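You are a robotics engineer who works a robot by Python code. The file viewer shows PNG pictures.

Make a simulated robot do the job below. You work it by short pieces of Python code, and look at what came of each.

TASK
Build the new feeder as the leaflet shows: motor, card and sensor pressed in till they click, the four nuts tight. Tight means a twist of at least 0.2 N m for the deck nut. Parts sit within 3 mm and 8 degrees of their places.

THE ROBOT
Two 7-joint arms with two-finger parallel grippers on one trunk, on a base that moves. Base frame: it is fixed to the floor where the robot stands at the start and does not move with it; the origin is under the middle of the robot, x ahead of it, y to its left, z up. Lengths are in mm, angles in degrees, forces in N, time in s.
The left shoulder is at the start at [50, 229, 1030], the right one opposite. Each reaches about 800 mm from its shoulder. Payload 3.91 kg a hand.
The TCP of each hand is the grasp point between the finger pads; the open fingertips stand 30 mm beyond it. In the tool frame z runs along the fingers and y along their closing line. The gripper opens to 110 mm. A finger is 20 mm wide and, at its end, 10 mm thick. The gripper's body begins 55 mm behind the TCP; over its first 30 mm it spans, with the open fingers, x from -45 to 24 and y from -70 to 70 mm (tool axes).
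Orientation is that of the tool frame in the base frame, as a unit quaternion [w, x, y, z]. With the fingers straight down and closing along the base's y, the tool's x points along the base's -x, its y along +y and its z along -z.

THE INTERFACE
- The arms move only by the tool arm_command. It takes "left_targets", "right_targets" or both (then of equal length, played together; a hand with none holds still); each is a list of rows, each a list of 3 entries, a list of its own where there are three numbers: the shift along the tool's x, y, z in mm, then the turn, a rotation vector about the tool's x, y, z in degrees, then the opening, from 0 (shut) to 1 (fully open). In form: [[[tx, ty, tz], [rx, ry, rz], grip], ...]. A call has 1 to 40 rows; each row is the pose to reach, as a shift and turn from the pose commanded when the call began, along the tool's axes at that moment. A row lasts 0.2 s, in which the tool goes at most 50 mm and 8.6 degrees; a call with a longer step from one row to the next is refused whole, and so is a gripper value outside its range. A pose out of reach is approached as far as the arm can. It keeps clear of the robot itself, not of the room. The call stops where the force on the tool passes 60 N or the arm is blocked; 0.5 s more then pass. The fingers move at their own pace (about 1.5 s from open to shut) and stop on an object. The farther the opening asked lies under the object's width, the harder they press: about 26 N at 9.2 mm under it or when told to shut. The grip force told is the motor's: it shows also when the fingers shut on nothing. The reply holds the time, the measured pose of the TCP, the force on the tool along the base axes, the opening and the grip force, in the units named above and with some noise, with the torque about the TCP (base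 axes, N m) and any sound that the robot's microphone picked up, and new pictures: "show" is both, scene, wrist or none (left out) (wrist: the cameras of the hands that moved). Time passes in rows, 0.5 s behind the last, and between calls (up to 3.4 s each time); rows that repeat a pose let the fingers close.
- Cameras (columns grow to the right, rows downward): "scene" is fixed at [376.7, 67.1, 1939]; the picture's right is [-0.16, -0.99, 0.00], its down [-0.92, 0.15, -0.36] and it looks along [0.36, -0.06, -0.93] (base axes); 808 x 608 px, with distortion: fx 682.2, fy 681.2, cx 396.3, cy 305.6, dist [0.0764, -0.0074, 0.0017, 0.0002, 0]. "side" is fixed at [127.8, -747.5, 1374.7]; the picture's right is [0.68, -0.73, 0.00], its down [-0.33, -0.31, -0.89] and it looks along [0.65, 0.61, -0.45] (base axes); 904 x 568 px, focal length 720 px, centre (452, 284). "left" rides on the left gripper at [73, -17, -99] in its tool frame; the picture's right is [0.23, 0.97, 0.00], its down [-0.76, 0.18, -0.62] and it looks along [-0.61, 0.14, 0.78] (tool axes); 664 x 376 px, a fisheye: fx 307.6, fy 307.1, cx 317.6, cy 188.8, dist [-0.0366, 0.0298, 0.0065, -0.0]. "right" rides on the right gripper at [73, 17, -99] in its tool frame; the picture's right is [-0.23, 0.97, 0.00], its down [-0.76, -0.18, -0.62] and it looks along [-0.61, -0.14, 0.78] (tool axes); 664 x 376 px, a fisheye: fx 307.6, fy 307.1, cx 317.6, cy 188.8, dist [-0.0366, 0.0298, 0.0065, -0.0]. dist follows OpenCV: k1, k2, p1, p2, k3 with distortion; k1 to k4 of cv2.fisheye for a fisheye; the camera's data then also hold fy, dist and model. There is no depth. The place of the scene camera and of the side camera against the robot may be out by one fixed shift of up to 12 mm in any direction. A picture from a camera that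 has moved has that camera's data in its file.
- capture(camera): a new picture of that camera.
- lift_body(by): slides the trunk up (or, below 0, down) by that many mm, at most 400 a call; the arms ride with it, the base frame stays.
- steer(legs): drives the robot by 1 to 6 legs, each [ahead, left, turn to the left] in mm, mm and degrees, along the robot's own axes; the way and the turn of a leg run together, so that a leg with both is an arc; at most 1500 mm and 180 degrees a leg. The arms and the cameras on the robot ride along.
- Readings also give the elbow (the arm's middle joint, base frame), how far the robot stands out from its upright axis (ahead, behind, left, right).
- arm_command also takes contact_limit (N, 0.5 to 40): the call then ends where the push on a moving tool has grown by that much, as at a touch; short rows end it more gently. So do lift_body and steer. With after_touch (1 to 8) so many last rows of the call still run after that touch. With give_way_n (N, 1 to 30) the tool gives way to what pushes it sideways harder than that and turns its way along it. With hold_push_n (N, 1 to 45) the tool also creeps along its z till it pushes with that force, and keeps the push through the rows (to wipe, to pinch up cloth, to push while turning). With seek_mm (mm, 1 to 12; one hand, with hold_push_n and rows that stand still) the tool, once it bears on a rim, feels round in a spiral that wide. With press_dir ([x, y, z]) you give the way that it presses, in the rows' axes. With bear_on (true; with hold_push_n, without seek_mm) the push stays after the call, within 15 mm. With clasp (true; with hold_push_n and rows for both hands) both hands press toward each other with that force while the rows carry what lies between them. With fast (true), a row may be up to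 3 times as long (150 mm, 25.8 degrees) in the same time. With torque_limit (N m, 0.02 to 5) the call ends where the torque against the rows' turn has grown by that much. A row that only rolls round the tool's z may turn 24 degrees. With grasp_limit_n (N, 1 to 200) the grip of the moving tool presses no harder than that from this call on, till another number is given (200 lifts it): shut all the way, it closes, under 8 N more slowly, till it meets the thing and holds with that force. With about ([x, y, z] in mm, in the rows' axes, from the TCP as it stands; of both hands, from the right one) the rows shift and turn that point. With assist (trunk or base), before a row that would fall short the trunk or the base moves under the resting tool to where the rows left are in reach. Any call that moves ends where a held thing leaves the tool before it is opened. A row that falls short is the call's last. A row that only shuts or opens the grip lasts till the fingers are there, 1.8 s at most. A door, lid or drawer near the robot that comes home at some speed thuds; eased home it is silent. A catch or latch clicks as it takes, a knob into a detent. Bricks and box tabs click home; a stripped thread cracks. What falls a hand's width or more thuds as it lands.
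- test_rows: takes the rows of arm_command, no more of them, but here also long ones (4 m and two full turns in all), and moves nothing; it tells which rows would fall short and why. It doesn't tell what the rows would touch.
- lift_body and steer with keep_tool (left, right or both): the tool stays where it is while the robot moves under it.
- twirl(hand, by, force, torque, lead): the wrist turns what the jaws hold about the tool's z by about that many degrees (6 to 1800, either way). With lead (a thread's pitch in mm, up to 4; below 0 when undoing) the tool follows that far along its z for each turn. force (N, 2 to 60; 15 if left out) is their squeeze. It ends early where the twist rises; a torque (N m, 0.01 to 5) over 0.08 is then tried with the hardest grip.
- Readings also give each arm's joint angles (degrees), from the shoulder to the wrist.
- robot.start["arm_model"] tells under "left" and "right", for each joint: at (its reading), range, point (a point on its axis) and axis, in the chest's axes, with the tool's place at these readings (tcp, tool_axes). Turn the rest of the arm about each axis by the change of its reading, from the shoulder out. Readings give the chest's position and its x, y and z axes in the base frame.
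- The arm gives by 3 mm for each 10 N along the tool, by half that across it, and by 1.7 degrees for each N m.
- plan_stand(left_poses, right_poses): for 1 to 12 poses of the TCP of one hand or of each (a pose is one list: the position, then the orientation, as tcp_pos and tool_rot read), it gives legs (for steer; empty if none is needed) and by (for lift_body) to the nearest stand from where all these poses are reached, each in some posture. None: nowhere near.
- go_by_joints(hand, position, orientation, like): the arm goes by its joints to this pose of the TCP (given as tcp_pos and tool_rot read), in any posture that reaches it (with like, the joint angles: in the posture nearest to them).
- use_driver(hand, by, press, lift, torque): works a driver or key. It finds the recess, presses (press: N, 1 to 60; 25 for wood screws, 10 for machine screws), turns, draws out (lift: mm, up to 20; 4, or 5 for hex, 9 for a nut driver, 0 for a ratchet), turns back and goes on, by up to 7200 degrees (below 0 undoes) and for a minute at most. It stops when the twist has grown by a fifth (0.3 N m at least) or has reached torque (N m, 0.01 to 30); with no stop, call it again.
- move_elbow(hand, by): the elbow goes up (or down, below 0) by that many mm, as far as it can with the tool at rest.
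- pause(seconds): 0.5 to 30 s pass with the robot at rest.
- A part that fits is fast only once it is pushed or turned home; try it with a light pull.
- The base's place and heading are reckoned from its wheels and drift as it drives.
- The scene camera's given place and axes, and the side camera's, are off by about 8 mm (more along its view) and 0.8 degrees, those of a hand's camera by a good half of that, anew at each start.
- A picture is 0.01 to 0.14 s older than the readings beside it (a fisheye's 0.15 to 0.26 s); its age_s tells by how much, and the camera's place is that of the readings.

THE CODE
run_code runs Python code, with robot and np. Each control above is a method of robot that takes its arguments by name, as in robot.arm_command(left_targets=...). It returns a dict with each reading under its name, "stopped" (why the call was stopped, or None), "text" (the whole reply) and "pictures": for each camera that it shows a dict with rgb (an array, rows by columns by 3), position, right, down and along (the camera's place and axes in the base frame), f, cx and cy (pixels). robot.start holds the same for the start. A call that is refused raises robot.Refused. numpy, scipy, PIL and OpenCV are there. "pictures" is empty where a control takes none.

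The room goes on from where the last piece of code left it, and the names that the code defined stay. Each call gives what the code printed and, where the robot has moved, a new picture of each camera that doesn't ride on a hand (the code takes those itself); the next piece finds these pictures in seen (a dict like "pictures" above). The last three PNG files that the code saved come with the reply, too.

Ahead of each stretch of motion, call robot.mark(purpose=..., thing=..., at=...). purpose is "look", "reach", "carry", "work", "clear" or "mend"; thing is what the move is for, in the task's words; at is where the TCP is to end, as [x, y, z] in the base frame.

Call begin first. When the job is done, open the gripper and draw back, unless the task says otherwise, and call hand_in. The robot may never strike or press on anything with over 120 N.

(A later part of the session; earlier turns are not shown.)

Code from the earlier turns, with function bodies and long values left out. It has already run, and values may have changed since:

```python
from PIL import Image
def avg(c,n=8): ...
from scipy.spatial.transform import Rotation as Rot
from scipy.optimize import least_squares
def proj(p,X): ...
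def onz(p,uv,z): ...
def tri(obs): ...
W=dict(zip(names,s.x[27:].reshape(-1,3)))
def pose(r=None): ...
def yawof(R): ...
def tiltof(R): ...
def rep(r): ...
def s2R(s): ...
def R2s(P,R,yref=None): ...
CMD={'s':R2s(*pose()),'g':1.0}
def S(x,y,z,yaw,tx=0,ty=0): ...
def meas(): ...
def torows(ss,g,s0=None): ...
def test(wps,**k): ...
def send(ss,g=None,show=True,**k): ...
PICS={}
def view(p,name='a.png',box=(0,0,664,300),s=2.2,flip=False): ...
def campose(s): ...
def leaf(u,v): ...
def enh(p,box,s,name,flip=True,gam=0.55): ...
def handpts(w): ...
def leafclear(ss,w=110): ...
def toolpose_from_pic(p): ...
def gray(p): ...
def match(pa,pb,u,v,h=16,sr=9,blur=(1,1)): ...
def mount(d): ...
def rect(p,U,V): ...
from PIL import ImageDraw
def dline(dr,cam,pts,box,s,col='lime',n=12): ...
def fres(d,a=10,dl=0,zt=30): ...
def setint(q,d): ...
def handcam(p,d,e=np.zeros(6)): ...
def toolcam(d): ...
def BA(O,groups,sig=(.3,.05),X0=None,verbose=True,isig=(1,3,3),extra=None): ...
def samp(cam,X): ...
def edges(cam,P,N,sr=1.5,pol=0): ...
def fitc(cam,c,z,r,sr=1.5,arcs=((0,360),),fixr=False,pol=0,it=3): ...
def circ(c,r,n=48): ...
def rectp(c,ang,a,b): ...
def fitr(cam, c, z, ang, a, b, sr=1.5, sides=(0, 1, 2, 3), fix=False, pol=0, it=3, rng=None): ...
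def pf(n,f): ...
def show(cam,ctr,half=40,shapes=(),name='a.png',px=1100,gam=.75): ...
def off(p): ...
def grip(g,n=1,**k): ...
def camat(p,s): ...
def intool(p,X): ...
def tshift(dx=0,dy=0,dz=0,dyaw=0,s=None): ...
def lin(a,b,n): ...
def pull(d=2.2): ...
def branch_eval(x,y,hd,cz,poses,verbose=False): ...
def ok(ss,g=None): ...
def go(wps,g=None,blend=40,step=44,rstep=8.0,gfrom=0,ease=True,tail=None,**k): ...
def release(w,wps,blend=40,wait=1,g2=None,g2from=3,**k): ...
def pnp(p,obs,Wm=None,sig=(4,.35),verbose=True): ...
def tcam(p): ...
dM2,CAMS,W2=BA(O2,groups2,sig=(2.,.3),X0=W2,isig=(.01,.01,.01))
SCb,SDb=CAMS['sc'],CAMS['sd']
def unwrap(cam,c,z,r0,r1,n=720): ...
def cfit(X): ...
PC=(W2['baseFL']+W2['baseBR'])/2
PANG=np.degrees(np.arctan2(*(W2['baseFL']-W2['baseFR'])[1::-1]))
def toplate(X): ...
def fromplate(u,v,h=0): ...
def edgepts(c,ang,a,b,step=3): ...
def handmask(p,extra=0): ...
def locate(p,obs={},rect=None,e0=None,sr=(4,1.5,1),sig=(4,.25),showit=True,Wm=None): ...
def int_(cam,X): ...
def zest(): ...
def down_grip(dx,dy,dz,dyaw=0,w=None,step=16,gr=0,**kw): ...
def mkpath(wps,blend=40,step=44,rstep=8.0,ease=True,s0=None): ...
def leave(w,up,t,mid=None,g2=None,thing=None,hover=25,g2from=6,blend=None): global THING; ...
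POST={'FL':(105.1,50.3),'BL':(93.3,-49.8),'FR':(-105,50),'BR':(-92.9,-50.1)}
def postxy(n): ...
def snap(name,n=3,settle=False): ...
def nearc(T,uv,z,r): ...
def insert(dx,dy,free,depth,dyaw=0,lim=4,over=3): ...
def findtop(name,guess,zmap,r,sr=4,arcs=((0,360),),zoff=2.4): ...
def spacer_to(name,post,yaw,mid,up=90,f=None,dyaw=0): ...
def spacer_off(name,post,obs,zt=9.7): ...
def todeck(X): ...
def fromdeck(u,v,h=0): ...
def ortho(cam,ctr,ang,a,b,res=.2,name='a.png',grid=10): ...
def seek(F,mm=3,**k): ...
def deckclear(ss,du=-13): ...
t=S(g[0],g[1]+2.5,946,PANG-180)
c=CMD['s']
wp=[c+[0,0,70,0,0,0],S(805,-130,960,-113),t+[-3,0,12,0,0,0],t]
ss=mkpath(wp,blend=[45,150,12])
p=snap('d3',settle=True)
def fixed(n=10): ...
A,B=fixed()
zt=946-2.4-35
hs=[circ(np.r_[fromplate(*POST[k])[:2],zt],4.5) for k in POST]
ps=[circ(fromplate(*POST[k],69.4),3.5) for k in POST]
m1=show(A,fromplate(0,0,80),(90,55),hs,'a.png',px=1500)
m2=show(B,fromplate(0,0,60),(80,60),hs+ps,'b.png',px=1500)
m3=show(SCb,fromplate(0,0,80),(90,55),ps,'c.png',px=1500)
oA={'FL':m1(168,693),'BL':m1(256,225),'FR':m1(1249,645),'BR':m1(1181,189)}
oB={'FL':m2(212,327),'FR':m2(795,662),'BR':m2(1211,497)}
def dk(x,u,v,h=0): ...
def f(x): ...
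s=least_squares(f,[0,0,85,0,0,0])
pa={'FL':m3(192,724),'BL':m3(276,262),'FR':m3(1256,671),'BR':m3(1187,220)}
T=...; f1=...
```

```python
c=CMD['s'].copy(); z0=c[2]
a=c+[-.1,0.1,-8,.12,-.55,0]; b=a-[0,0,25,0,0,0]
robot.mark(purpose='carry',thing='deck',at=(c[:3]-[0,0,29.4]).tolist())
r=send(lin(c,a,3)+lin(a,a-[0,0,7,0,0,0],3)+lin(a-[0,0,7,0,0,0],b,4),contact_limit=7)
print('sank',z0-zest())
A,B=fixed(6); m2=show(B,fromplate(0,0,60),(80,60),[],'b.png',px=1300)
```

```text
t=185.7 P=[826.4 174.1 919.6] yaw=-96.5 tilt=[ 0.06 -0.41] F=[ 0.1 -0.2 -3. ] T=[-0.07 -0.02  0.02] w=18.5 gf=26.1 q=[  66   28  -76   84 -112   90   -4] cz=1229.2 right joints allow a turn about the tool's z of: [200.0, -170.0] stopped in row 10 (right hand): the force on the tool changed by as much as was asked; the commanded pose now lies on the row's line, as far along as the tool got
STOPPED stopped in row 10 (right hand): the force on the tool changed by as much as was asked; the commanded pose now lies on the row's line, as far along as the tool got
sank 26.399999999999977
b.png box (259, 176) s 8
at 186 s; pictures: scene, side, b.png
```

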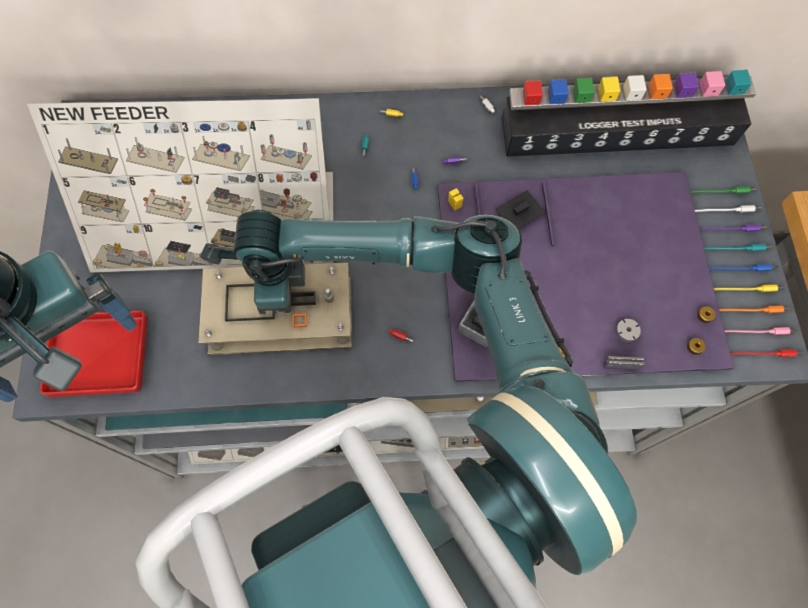

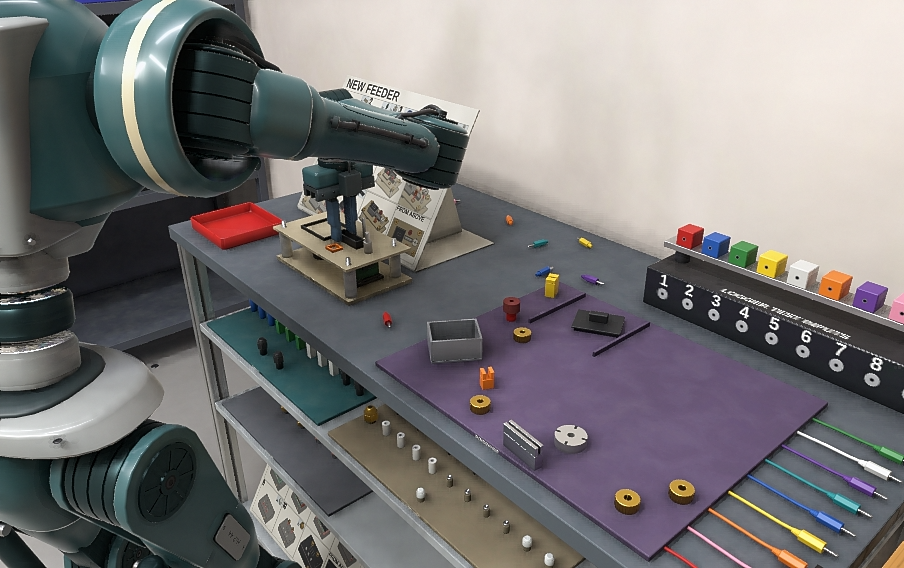

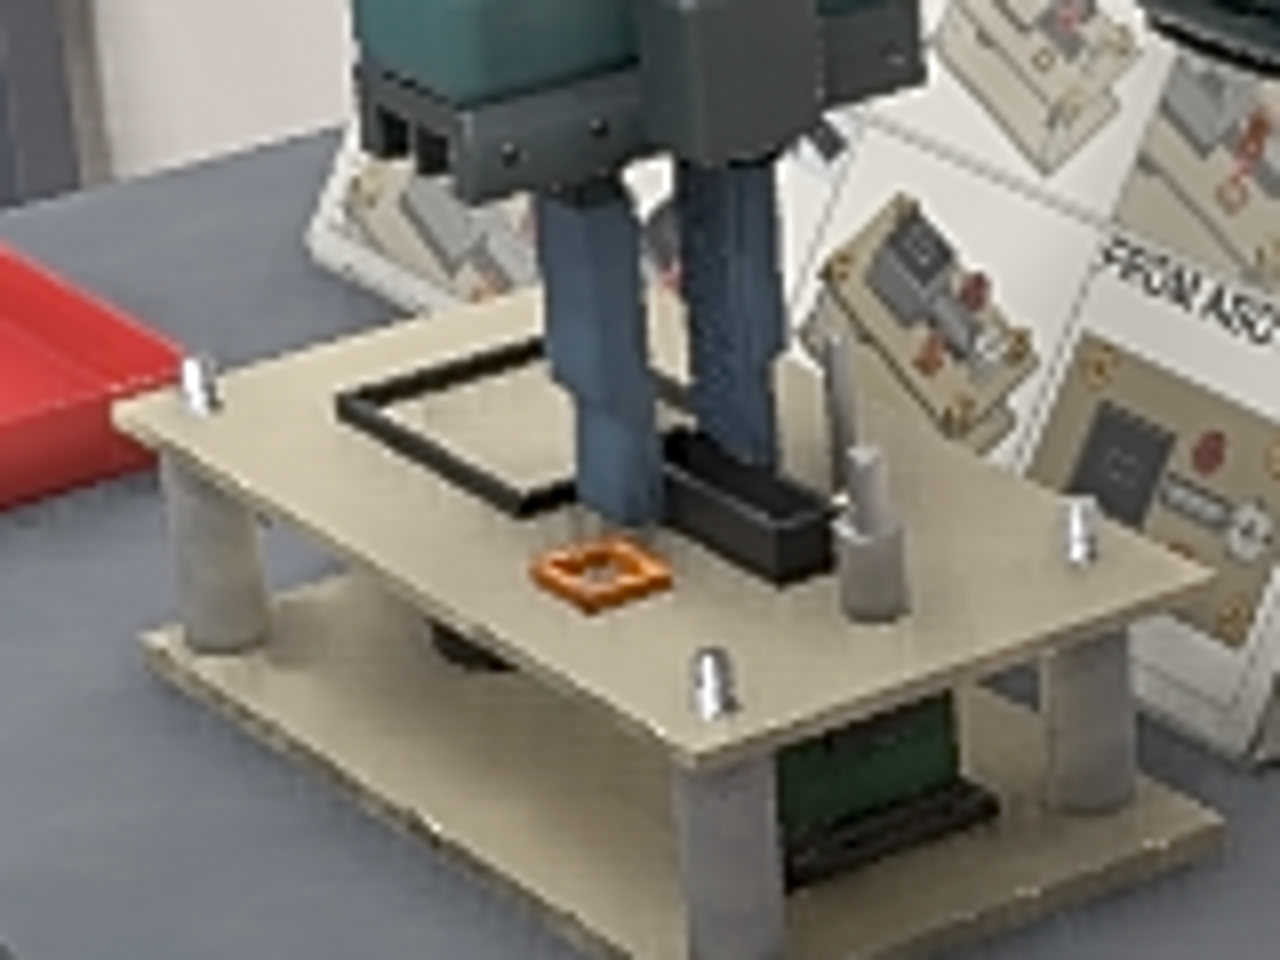

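```python
for k,(uv,c_) in {'FL':((111,403),(120,65)),'FR':((693,757),(-120,65)),'BR':((1214,570),(-120,-65))}.items():
    s=least_squares(lambda h:proj(B,fromplate(*c_,h[0]))-m2(*uv),[56]); print(k,s.x,s.fun)
show(B,fromplate(0,0,60),(80,60),[rectp(fromplate(0,0,56),PANG,240,130),rectp(fromplate(0,0,0),PANG,240,130)]+[circ(fromplate(*POST[k],69.4),3.5) for k in POST],'b.png',px=1500)
print(CMD)
```

```text
FL [59.15] [ 0.05 -0.01]
FR [57.41] [ 0.46 -0.04]
BR [59.3] [ 0.34 -0.01]
b.png box (259, 176) s 9
{'s': array([826.4 , 174.1 , 919.6 , -96.49,  -0.41,  -0.06]), 'g': 0.0}
at 186 s; pictures: b.png
```

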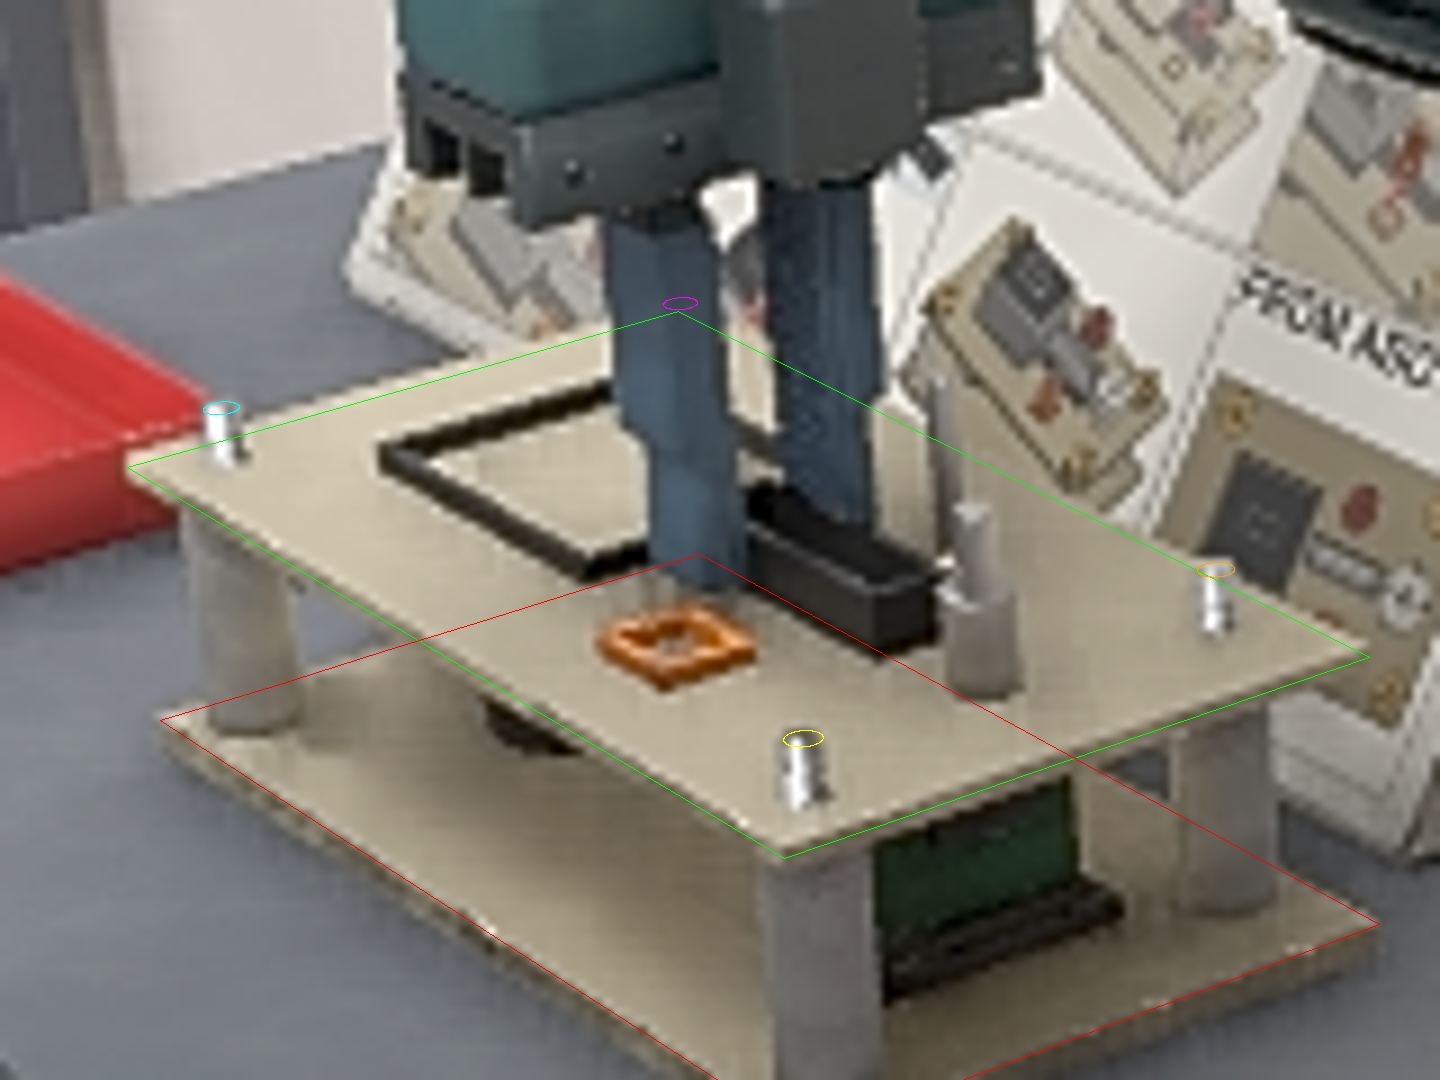

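```python
c=CMD['s'].copy(); b=c-[0,0,3.8,0,0,0]
robot.mark(purpose='carry',thing='deck',at=b[:3].tolist())
r=send(lin(c,b,2)+[b,b])
A,B=fixed(6)
show(B,fromplate(0,0,60),(80,60),[rectp(fromplate(0,0,56),PANG,240,130)],'b.png',px=1300)
```

```text
t=186.5 P=[826.5 174.6 919.6] yaw=-96.5 tilt=[ 0.06 -0.41] F=[-0.9 -1.2  3.5] T=[-0.07  0.06  0.06] w=18.5 gf=26.0 q=[  66   28  -76   84 -112   90   -4] cz=1228.6 right joints allow a turn about the tool's z of: [200.0, -170.0]
b.png box (259, 176) s 8
at 187 s; pictures: scene, side, b.png
```

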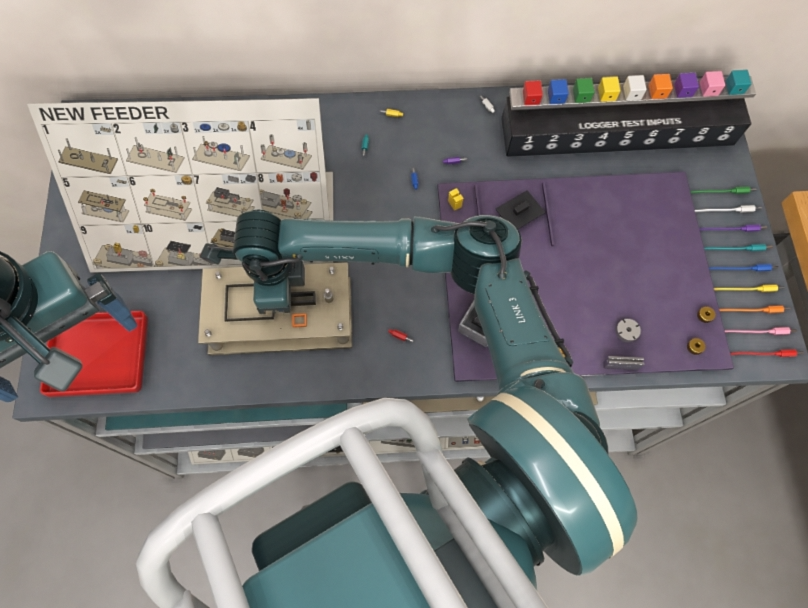

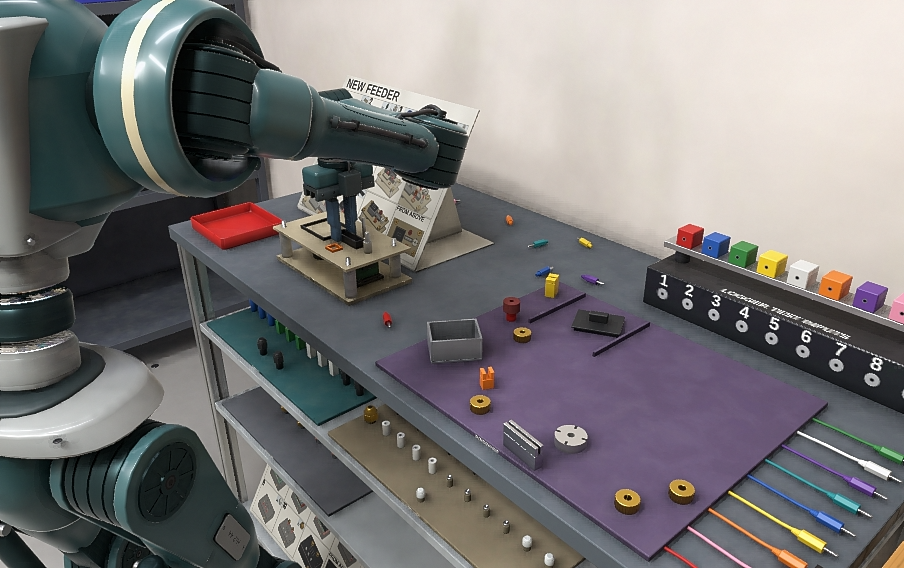

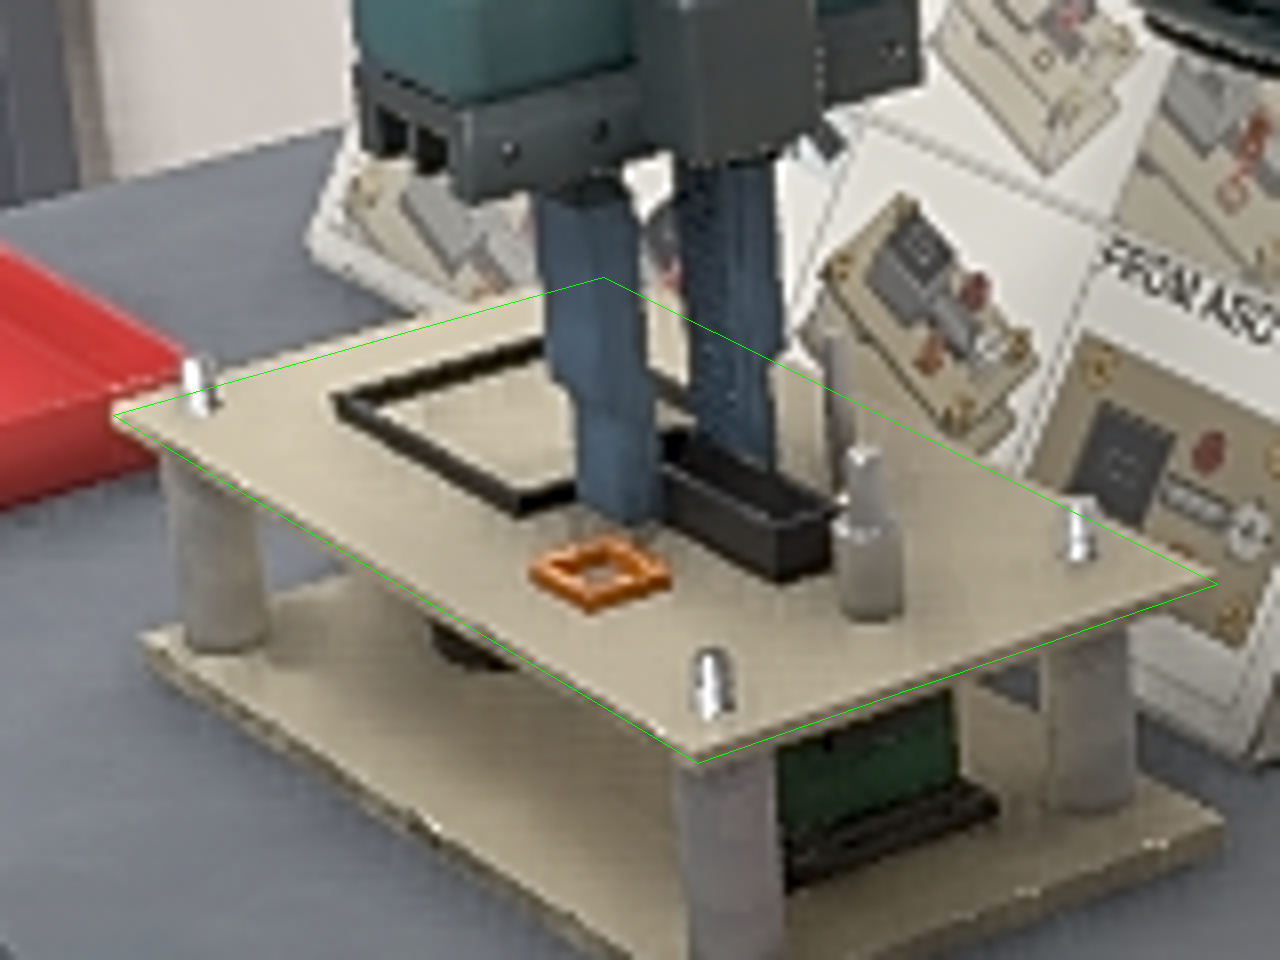

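```python
print({k:W[k] for k in W if k.startswith(('sp','post','nut','deck'))})
ims=[]
for nm in ['s4b','s3a','s3b','s1a','s1b','s2a','s2b','s2d']:
    im=Image.fromarray(PICS[nm]['rgb'][:300]); ImageDraw.Draw(im).text((5,5),nm+str(np.round(PICS[nm]['cmd'][:4])),fill='red'); ims.append(im)
M=Image.new('RGB',(1328,1200))
for i,im in enumerate(ims): M.paste(im,((i%2)*664,(i//2)*300))
M.save('a.png')
```

```text
{'deckc1': array([ 996.76, -340.29,  827.32]), 'deckc2': array([ 988.51, -470.46,  827.39]), 'deckc4': array([ 755.47, -326.27,  827.38]), 'deckh1': array([ 980.86, -353.95,  827.48]), 'deckh2': array([ 963.03, -453.55,  827.54]), 'deckh3': array([ 776.18, -442.58,  827.48]), 'deckh4': array([ 769.75, -341.61,  827.48]), 'nut1': array([ 847.97, -202.59,  834.99]), 'nut2': array([ 678.23, -267.11,  834.94]), 'nut3': array([ 653.8 , -492.05,  834.87]), 'nut4': array([ 705.43, -527.32,  834.9 ]), 'postBL': array([887.74, 272.88, 893.68]), 'postBR': array([866.36,  87.69, 893.89]), 'postFL': array([789.43, 296.08, 893.96]), 'postFR': array([765.4 ,  87.22, 893.93]), 'sp1': array([ 675.01, -170.55,  875.12]), 'sp2': array([ 666.13, -202.29,  874.99]), 'sp3': array([ 705.36, -478.37,  875.03]), 'sp4': array([ 751.18, -518.58,  875.05])}
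at 187 s; pictures: a.png
```

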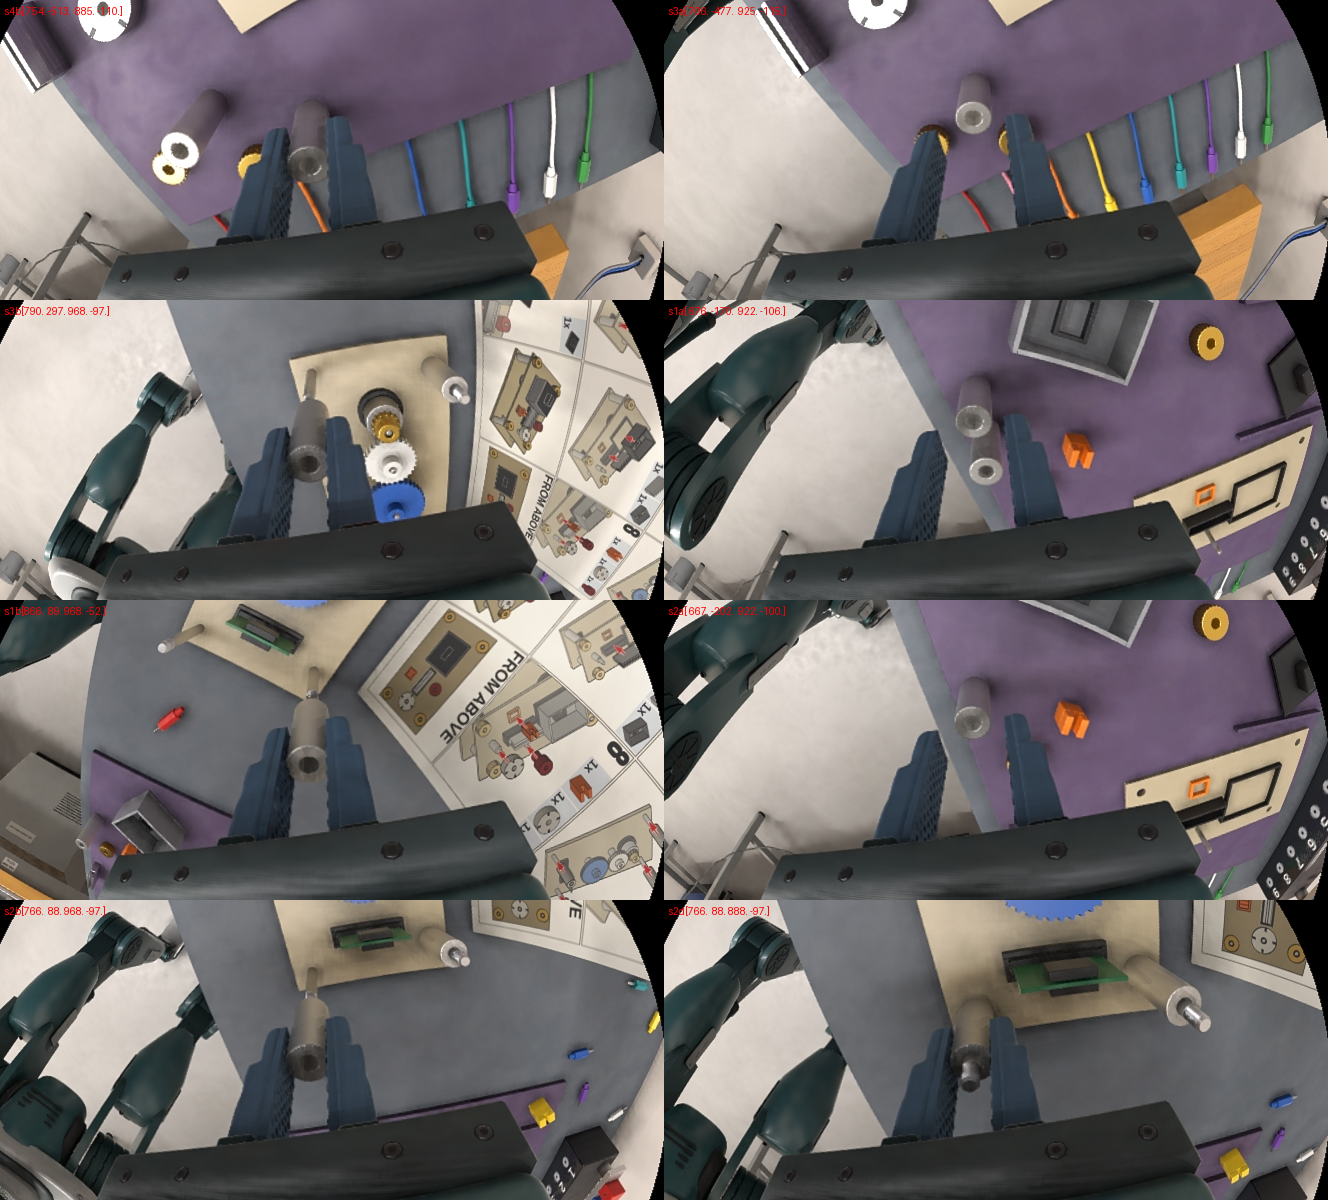

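```python
cs=locate(PICS['s2d'])
u,v=POST['BR']
mm=show(cs,fromplate(u,v,45),(50,45),[circ(fromplate(u,v,69.4),3.5),circ(fromplate(u,v,52),9),circ(fromplate(u,v,0),9),circ(fromplate(u,v,56.4),4)],'a.png',px=1300)
mm=show(cs,fromplate(u,v,45),(50,45),[],'b.png',px=1300,gam=1.1)
```

```text
e [ 0.26 -0.82 -2.05  0.   -0.06 -0.18] +- [0.3  0.38 0.36 0.23 0.22 0.13] edges 65 mad 0.1 pts []
tool in map [765.69  85.88 885.39 -96.11   0.62  -0.08]
a.png box (462, 55) s 13
b.png box (462, 55) s 13
at 187 s; pictures: a.png, b.png
```

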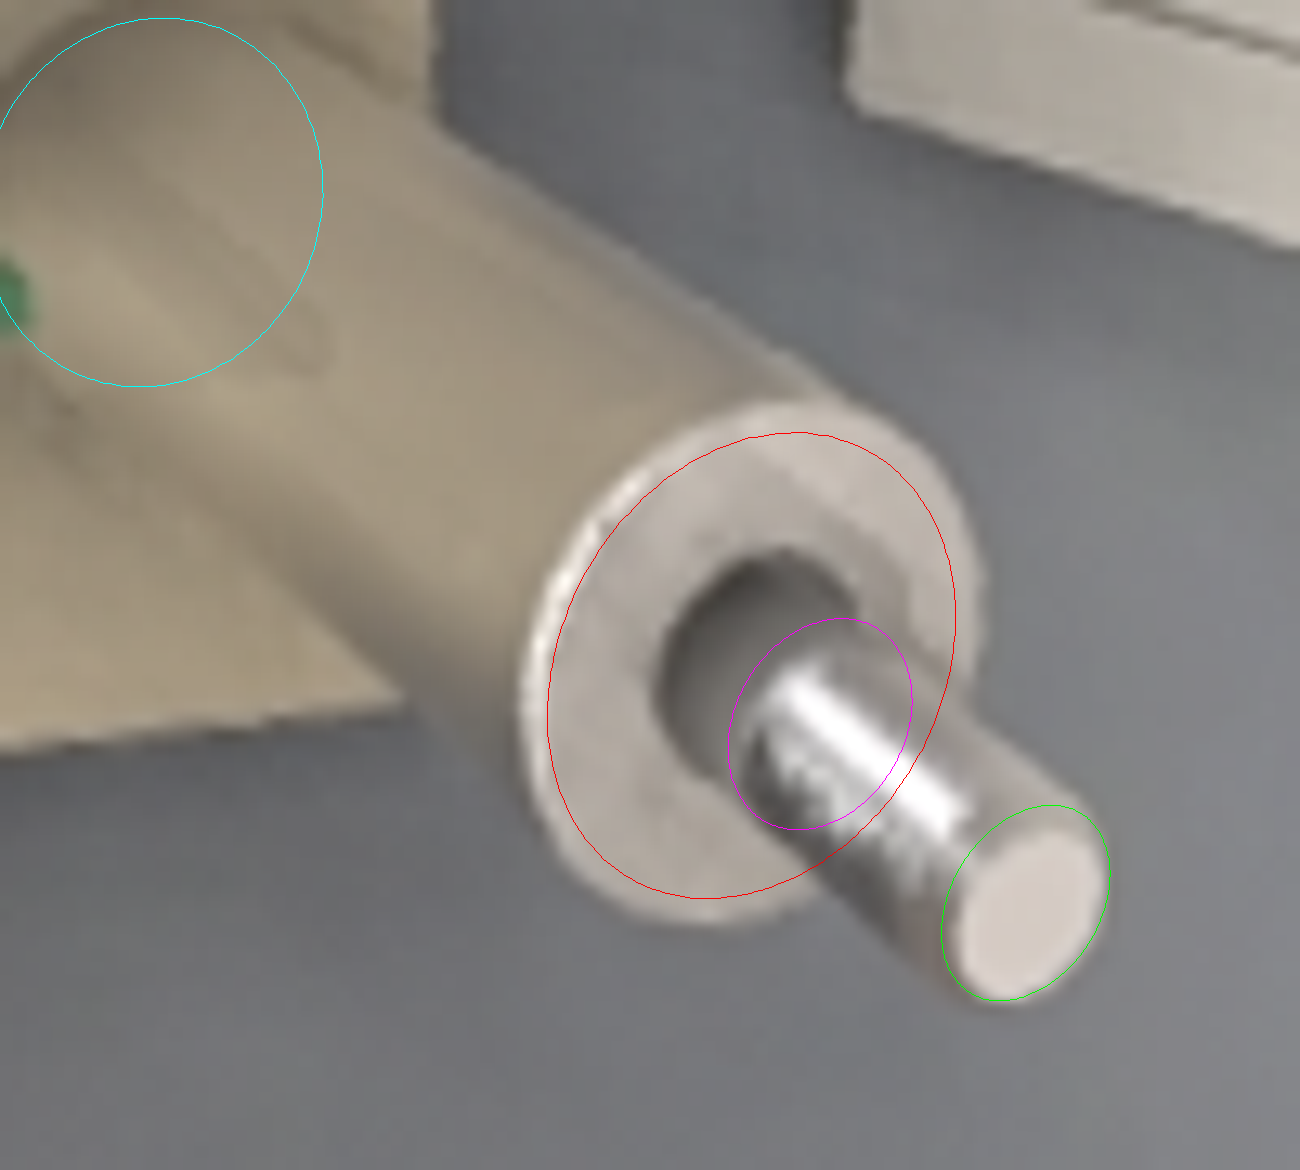

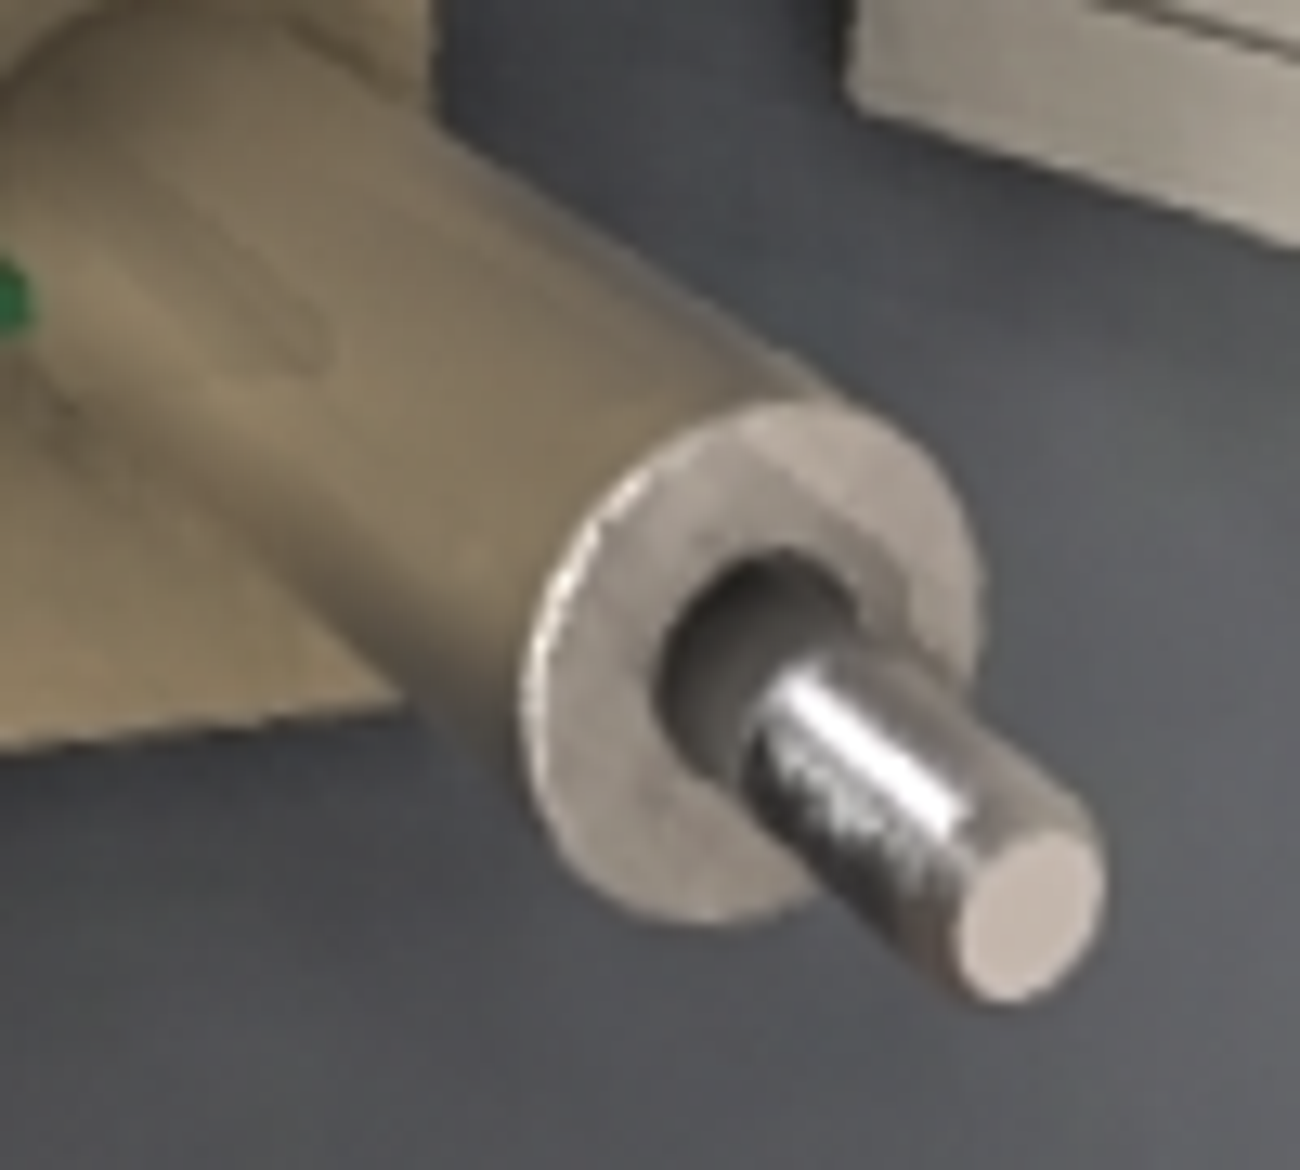

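```python
for k in('ax1','ax2','mshaft','cardL','cardR'): print(k,toplate(W2[k]))
A,B=fixed(12)
# vertical profiles across the near edges (side cam), as height along the edge's vertical face
import itertools
def prof(cam,pts,hs): return np.array([samp(cam,np.array([fromplate(u,v,h) for u,v in pts])).mean(0) for h in hs])
hs=np.arange(46,66.1,.5)
P1=prof(B,[(u,65) for u in np.arange(-20,15,1.)],hs); P2=prof(B,[(-120,v) for v in np.arange(-10,35,1.)],hs)
P3=prof(B,[(120,v) for v in np.arange(5,35,1.)],hs); P4=prof(B,[(u,-65) for u in np.arange(-118,-100,1.)],hs)
for h,a,b,c_,d in zip(hs,P1,P2,P3,P4): print(h,a.round(),b.round(),c_.round(),d.round())
hs=np.arange(-10,6.1,.5)
P1=prof(B,[(u,65) for u in np.arange(-20,45,1.)],hs); P2=prof(B,[(-120,v) for v in np.arange(-30,15,1.)],hs)
for h,a,b in zip(hs,P1,P2): print(h,a.round(),b.round())
```

```text
ax1 [28.88  0.35 48.31]
ax2 [-23.6    0.34  48.26]
mshaft [62.3   0.55 45.3 ]
cardL [-300.9  -169.37   42.66]
cardR [-347.28 -160.49   42.81]
46.0 [151. 143. 129.] [88. 94. 79.] [211. 204. 187.] [145. 137. 122.]
46.5 [150. 143. 129.] [89. 94. 79.] [215. 207. 191.] [147. 139. 123.]
47.0 [150. 143. 129.] [89. 93. 79.] [218. 211. 195.] [149. 140. 124.]
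47.5 [151. 143. 129.] [89. 92. 79.] [222. 214. 198.] [151. 142. 125.]
48.0 [151. 143. 129.] [88. 90. 78.] [224. 216. 200.] [153. 144. 127.]
48.5 [151. 143. 129.] [88. 89. 77.] [225. 218. 201.] [156. 147. 130.]
49.0 [151. 143. 129.] [87. 87. 76.] [225. 218. 201.] [159. 150. 133.]
49.5 [150. 143. 128.] [86. 85. 74.] [225. 218. 201.] [162. 153. 135.]
50.0 [150. 143. 127.] [85. 83. 72.] [225. 218. 201.] [164. 155. 138.]
50.5 [151. 143. 127.] [84. 81. 69.] [225. 218. 201.] [166. 158. 140.]
51.0 [151. 143. 127.] [83. 79. 66.] [225. 218. 200.] [169. 160. 142.]
51.5 [153. 145. 129.] [84. 79. 64.] [225. 217. 200.] [171. 162. 144.]
52.0 [155. 147. 131.] [87. 81. 65.] [225. 217. 200.] [174. 165. 147.]
52.5 [157. 149. 133.] [93. 87. 70.] [225. 217. 200.] [177. 168. 150.]
53.0 [161. 153. 137.] [103.  96.  80.] [225. 217. 200.] [180. 171. 153.]
53.5 [164. 156. 141.] [114. 107.  92.] [225. 217. 200.] [183. 174. 156.]
54.0 [168. 160. 144.] [126. 119. 104.] [225. 218. 201.] [185. 177. 159.]
54.5 [171. 163. 147.] [136. 129. 115.] [225. 218. 201.] [188. 180. 162.]
55.0 [173. 165. 149.] [143. 136. 121.] [226. 218. 202.] [191. 182. 165.]
55.5 [175. 167. 151.] [147. 139. 124.] [226. 219. 203.] [193. 184. 167.]
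56.0 [177. 169. 153.] [149. 141. 125.] [227. 220. 204.] [195. 186. 170.]
56.5 [180. 172. 155.] [151. 142. 125.] [227. 220. 206.] [196. 188. 171.]
57.0 [184. 176. 159.] [154. 145. 127.] [226. 219. 206.] [196. 187. 170.]
57.5 [188. 181. 164.] [160. 151. 133.] [222. 217. 205.] [193. 183. 167.]
58.0 [194. 186. 170.] [168. 160. 142.] [216. 211. 200.] [188. 177. 160.]
58.5 [199. 192. 175.] [178. 170. 153.] [207. 202. 193.] [180. 169. 151.]
59.0 [204. 197. 181.] [188. 180. 163.] [196. 192. 184.] [173. 161. 142.]
59.5 [208. 201. 185.] [195. 187. 171.] [184. 181. 175.] [166. 154. 134.]
60.0 [210. 203. 187.] [199. 192. 175.] [173. 171. 167.] [162. 149. 129.]
60.5 [212. 204. 188.] [201. 194. 177.] [165. 164. 161.] [160. 148. 128.]
61.0 [212. 205. 189.] [201. 194. 177.] [160. 160. 159.] [160. 148. 129.]
61.5 [212. 205. 189.] [200. 193. 176.] [158. 158. 159.] [162. 151. 132.]
62.0 [212. 204. 188.] [199. 192. 175.] [157. 159. 161.] [164. 153. 135.]
62.5 [211. 204. 188.] [198. 191. 174.] [158. 160. 162.] [166. 156. 138.]
63.0 [211. 204. 187.] [198. 190. 173.] [158. 160. 164.] [167. 158. 140.]
63.5 [211. 204. 187.] [197. 190. 172.] [159. 161. 165.] [168. 159. 142.]
64.0 [211. 204. 187.] [197. 189. 172.] [159. 161. 166.] [169. 160. 144.]
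64.5 [211. 204. 187.] [196. 189. 171.] [159. 162. 166.] [169. 161. 145.]
65.0 [211. 204. 187.] [196. 189. 171.] [159. 162. 167.] [169. 161. 145.]
65.5 [211. 204. 187.] [196. 188. 171.] [159. 162. 167.] [168. 161. 146.]
66.0 [211. 204. 187.] [195. 188. 170.] [159. 162. 167.] [166. 159. 145.]
-10.0 [132. 134. 136.] [109. 111. 113.]
-9.5 [132. 133. 135.] [107. 109. 111.]
-9.0 [132. 133. 134.] [105. 107. 108.]
-8.5 [133. 133. 134.] [104. 105. 106.]
-8.0 [134. 134. 133.] [103. 103. 103.]
-7.5 [135. 135. 133.] [102. 102. 101.]
-7.0 [136. 135. 132.] [102. 101.  99.]
-6.5 [137. 136. 132.] [103. 101.  98.]
-6.0 [138. 136. 130.] [104. 102.  97.]
-5.5 [137. 135. 128.] [106. 103.  97.]
-5.0 [137. 133. 125.] [108. 104.  97.]
-4.5 [135. 132. 122.] [110. 105.  97.]
-4.0 [135. 130. 119.] [111. 107.  97.]
-3.5 [134. 129. 117.] [112. 107.  97.]
-3.0 [135. 130. 116.] [113. 108.  96.]
-2.5 [137. 131. 117.] [114. 108.  96.]
-2.0 [141. 135. 120.] [115. 108.  95.]
-1.5 [147. 141. 125.] [116. 109.  96.]
-1.0 [154. 148. 132.] [118. 112.  97.]
-0.5 [162. 156. 140.] [122. 115. 101.]
0.0 [171. 164. 149.] [127. 120. 105.]
0.5 [179. 173. 157.] [132. 125. 110.]
1.0 [186. 180. 164.] [136. 129. 115.]
1.5 [191. 185. 169.] [140. 133. 118.]
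2.0 [195. 188. 172.] [142. 135. 120.]
2.5 [197. 190. 174.] [142. 135. 120.]
3.0 [198. 191. 174.] [142. 135. 119.]
3.5 [198. 191. 174.] [141. 134. 118.]
4.0 [197. 190. 173.] [141. 133. 117.]
4.5 [196. 189. 171.] [140. 132. 116.]
5.0 [196. 188. 170.] [140. 132. 115.]
5.5 [195. 188. 170.] [139. 131. 115.]
6.0 [195. 187. 169.] [139. 131. 115.]
at 187 s; pictures: none, as the robot has not moved
```

```python
for k in POST:
    x,y=postxy(k); print(k,[(yw,leafclear([S(x,y,921,yw)],36)) for yw in range(-360,0,30)])
T=tcam(PICS['d3'])
mm=show(T,(13,0,32),(85,50),[rectp((13+41,-.55,31),-.3,78.3,62.8),rectp((13+41,-.55,35),-.3,78.3,62.8)],'a.png',px=1400,gam=.6)
show(B,fromplate(41,0,60),(30,18),[rectp(fromplate(41,0,58.5),PANG,79,63),rectp(fromplate(41,0,62.5),PANG,79,63)],'b.png',px=1300)
```

```text
FL [(-360, np.float64(149.1)), (-330, np.float64(133.7)), (-300, np.float64(130.0)), (-270, np.float64(135.6)), (-240, np.float64(136.2)), (-210, np.float64(131.0)), (-180, np.float64(122.9)), (-150, np.float64(122.7)), (-120, np.float64(135.0)), (-90, np.float64(135.6)), (-60, np.float64(129.3)), (-30, np.float64(142.6))]
BL [(-360, np.float64(62.0)), (-330, np.float64(46.6)), (-300, np.float64(42.8)), (-270, np.float64(48.4)), (-240, np.float64(49.1)), (-210, np.float64(43.8)), (-180, np.float64(35.8)), (-150, np.float64(35.5)), (-120, np.float64(47.9)), (-90, np.float64(48.4)), (-60, np.float64(42.2)), (-30, np.float64(55.4))]
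FR [(-360, np.float64(150.3)), (-330, np.float64(137.3)), (-300, np.float64(127.8)), (-270, np.float64(134.3)), (-240, np.float64(134.1)), (-210, np.float64(135.1)), (-180, np.float64(126.3)), (-150, np.float64(120.5)), (-120, np.float64(133.3)), (-90, np.float64(134.3)), (-60, np.float64(127.2)), (-30, np.float64(140.4))]
BR [(-360, np.float64(62.4)), (-330, np.float64(51.6)), (-300, np.float64(40.9)), (-270, np.float64(46.6)), (-240, np.float64(47.1)), (-210, np.float64(50.2)), (-180, np.float64(39.4)), (-150, np.float64(33.6)), (-120, np.float64(46.0)), (-90, np.float64(46.6)), (-60, np.float64(40.2)), (-30, np.float64(53.5))]
a.png box (219, 65) s 8
b.png box (297, 211) s 21
at 187 s; pictures: a.png, b.png
```

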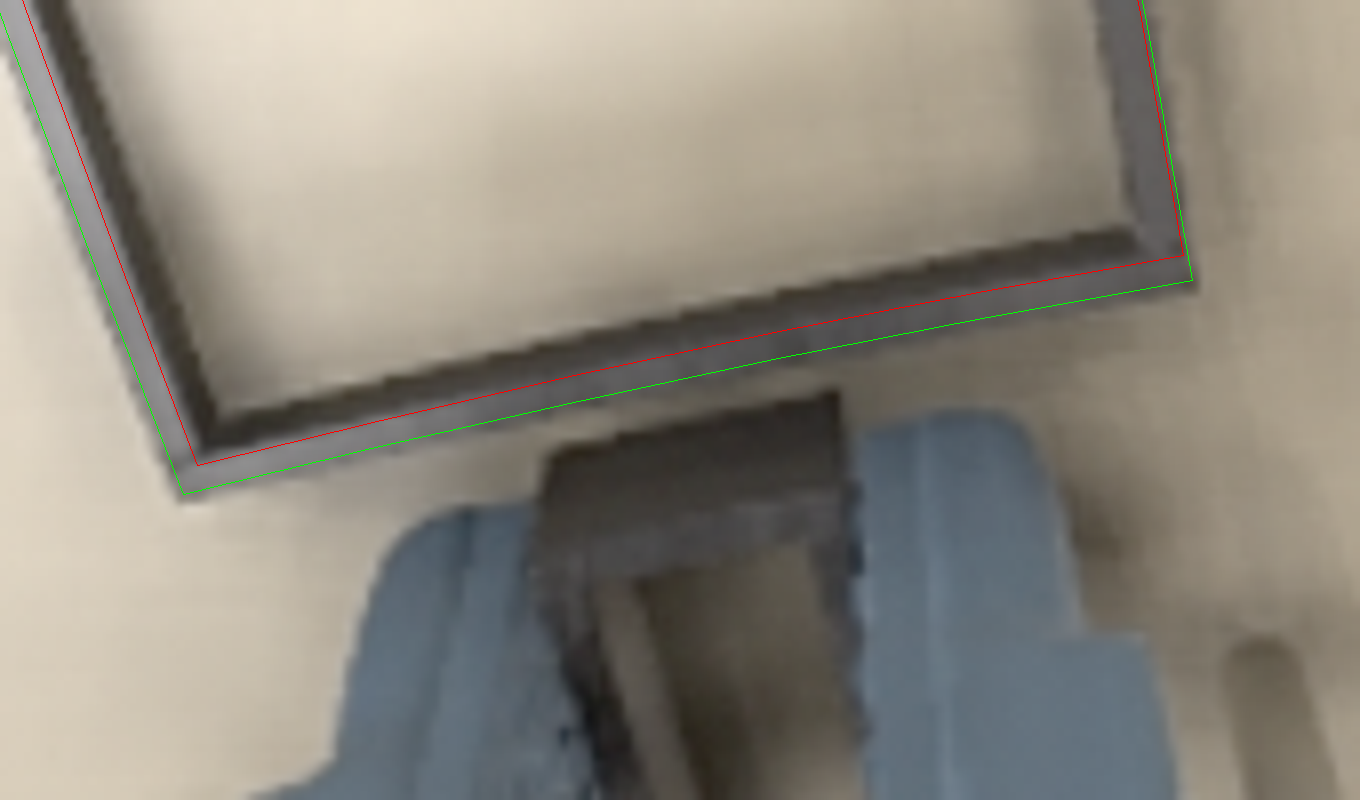

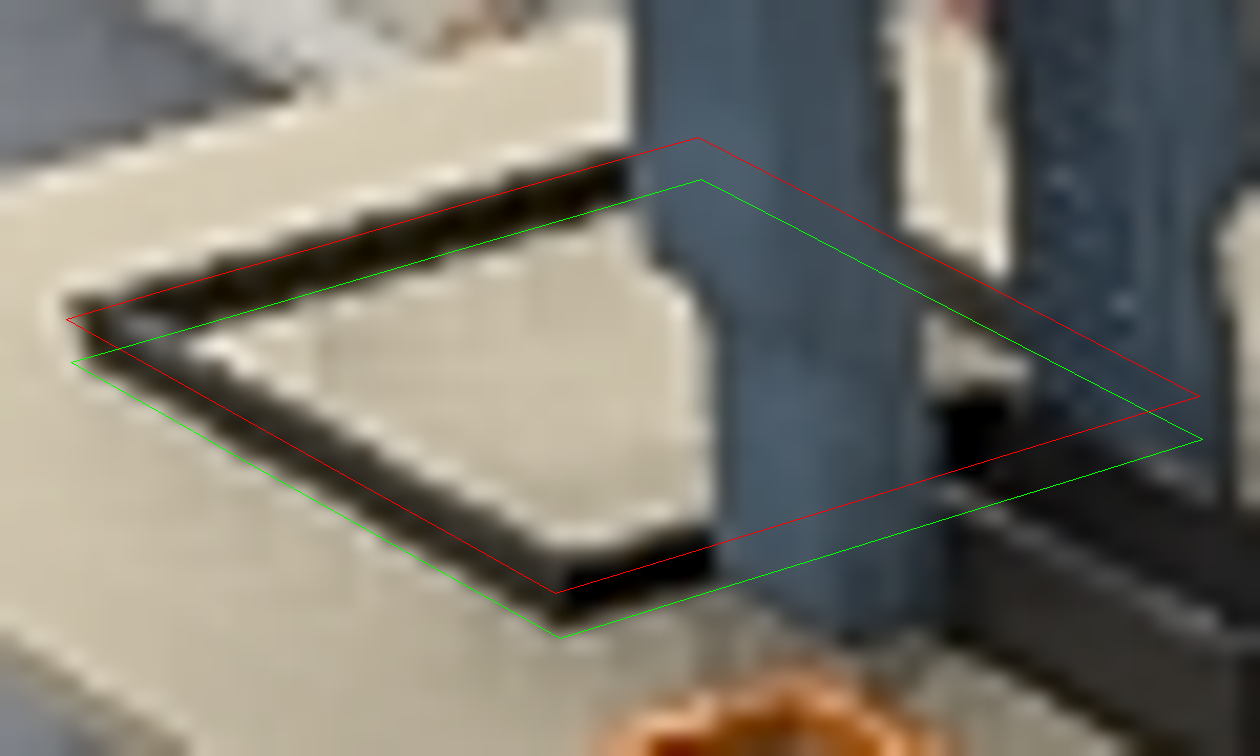

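```python
CMD['s'][4:]=[-.3,0]
t=S(848.5,-200,900,-97)
r=leave(27,62,t,mid=S(835,20,978,-97),g2=38,thing='nut',hover=25,g2from=4,blend=[22,110,25])
f=findtop('n1a',W['nut1'],835,12.5); view(PICS['n1a'],'a.png')
```

```text
t=190.5 P=[ 847.9 -199.3  901.5] yaw=-97.1 tilt=[-0.26 -0.23] F=[-0.3  0.5 -0.3] T=[ 0.01 -0.02 -0.03] w=37.6 gf=0.0 q=[ 49  85 -71 101 -98  69 -40] cz=1228.5 right joints allow a turn about the tool's z of: [210.0, -130.0]
n1a pic [ 847.26 -200.16  902.01  -97.13   -0.14    0.09] -cmd [-1.24 -0.16  2.01 -0.13] -read [-0.54 -1.06  0.41]
n1a [ 0.59  1.65 64.34] r=12.57 mad=0.11 n=71.00
b.png box (269, 64) s 8
at 191 s; pictures: scene, side, b.png, a.png
```

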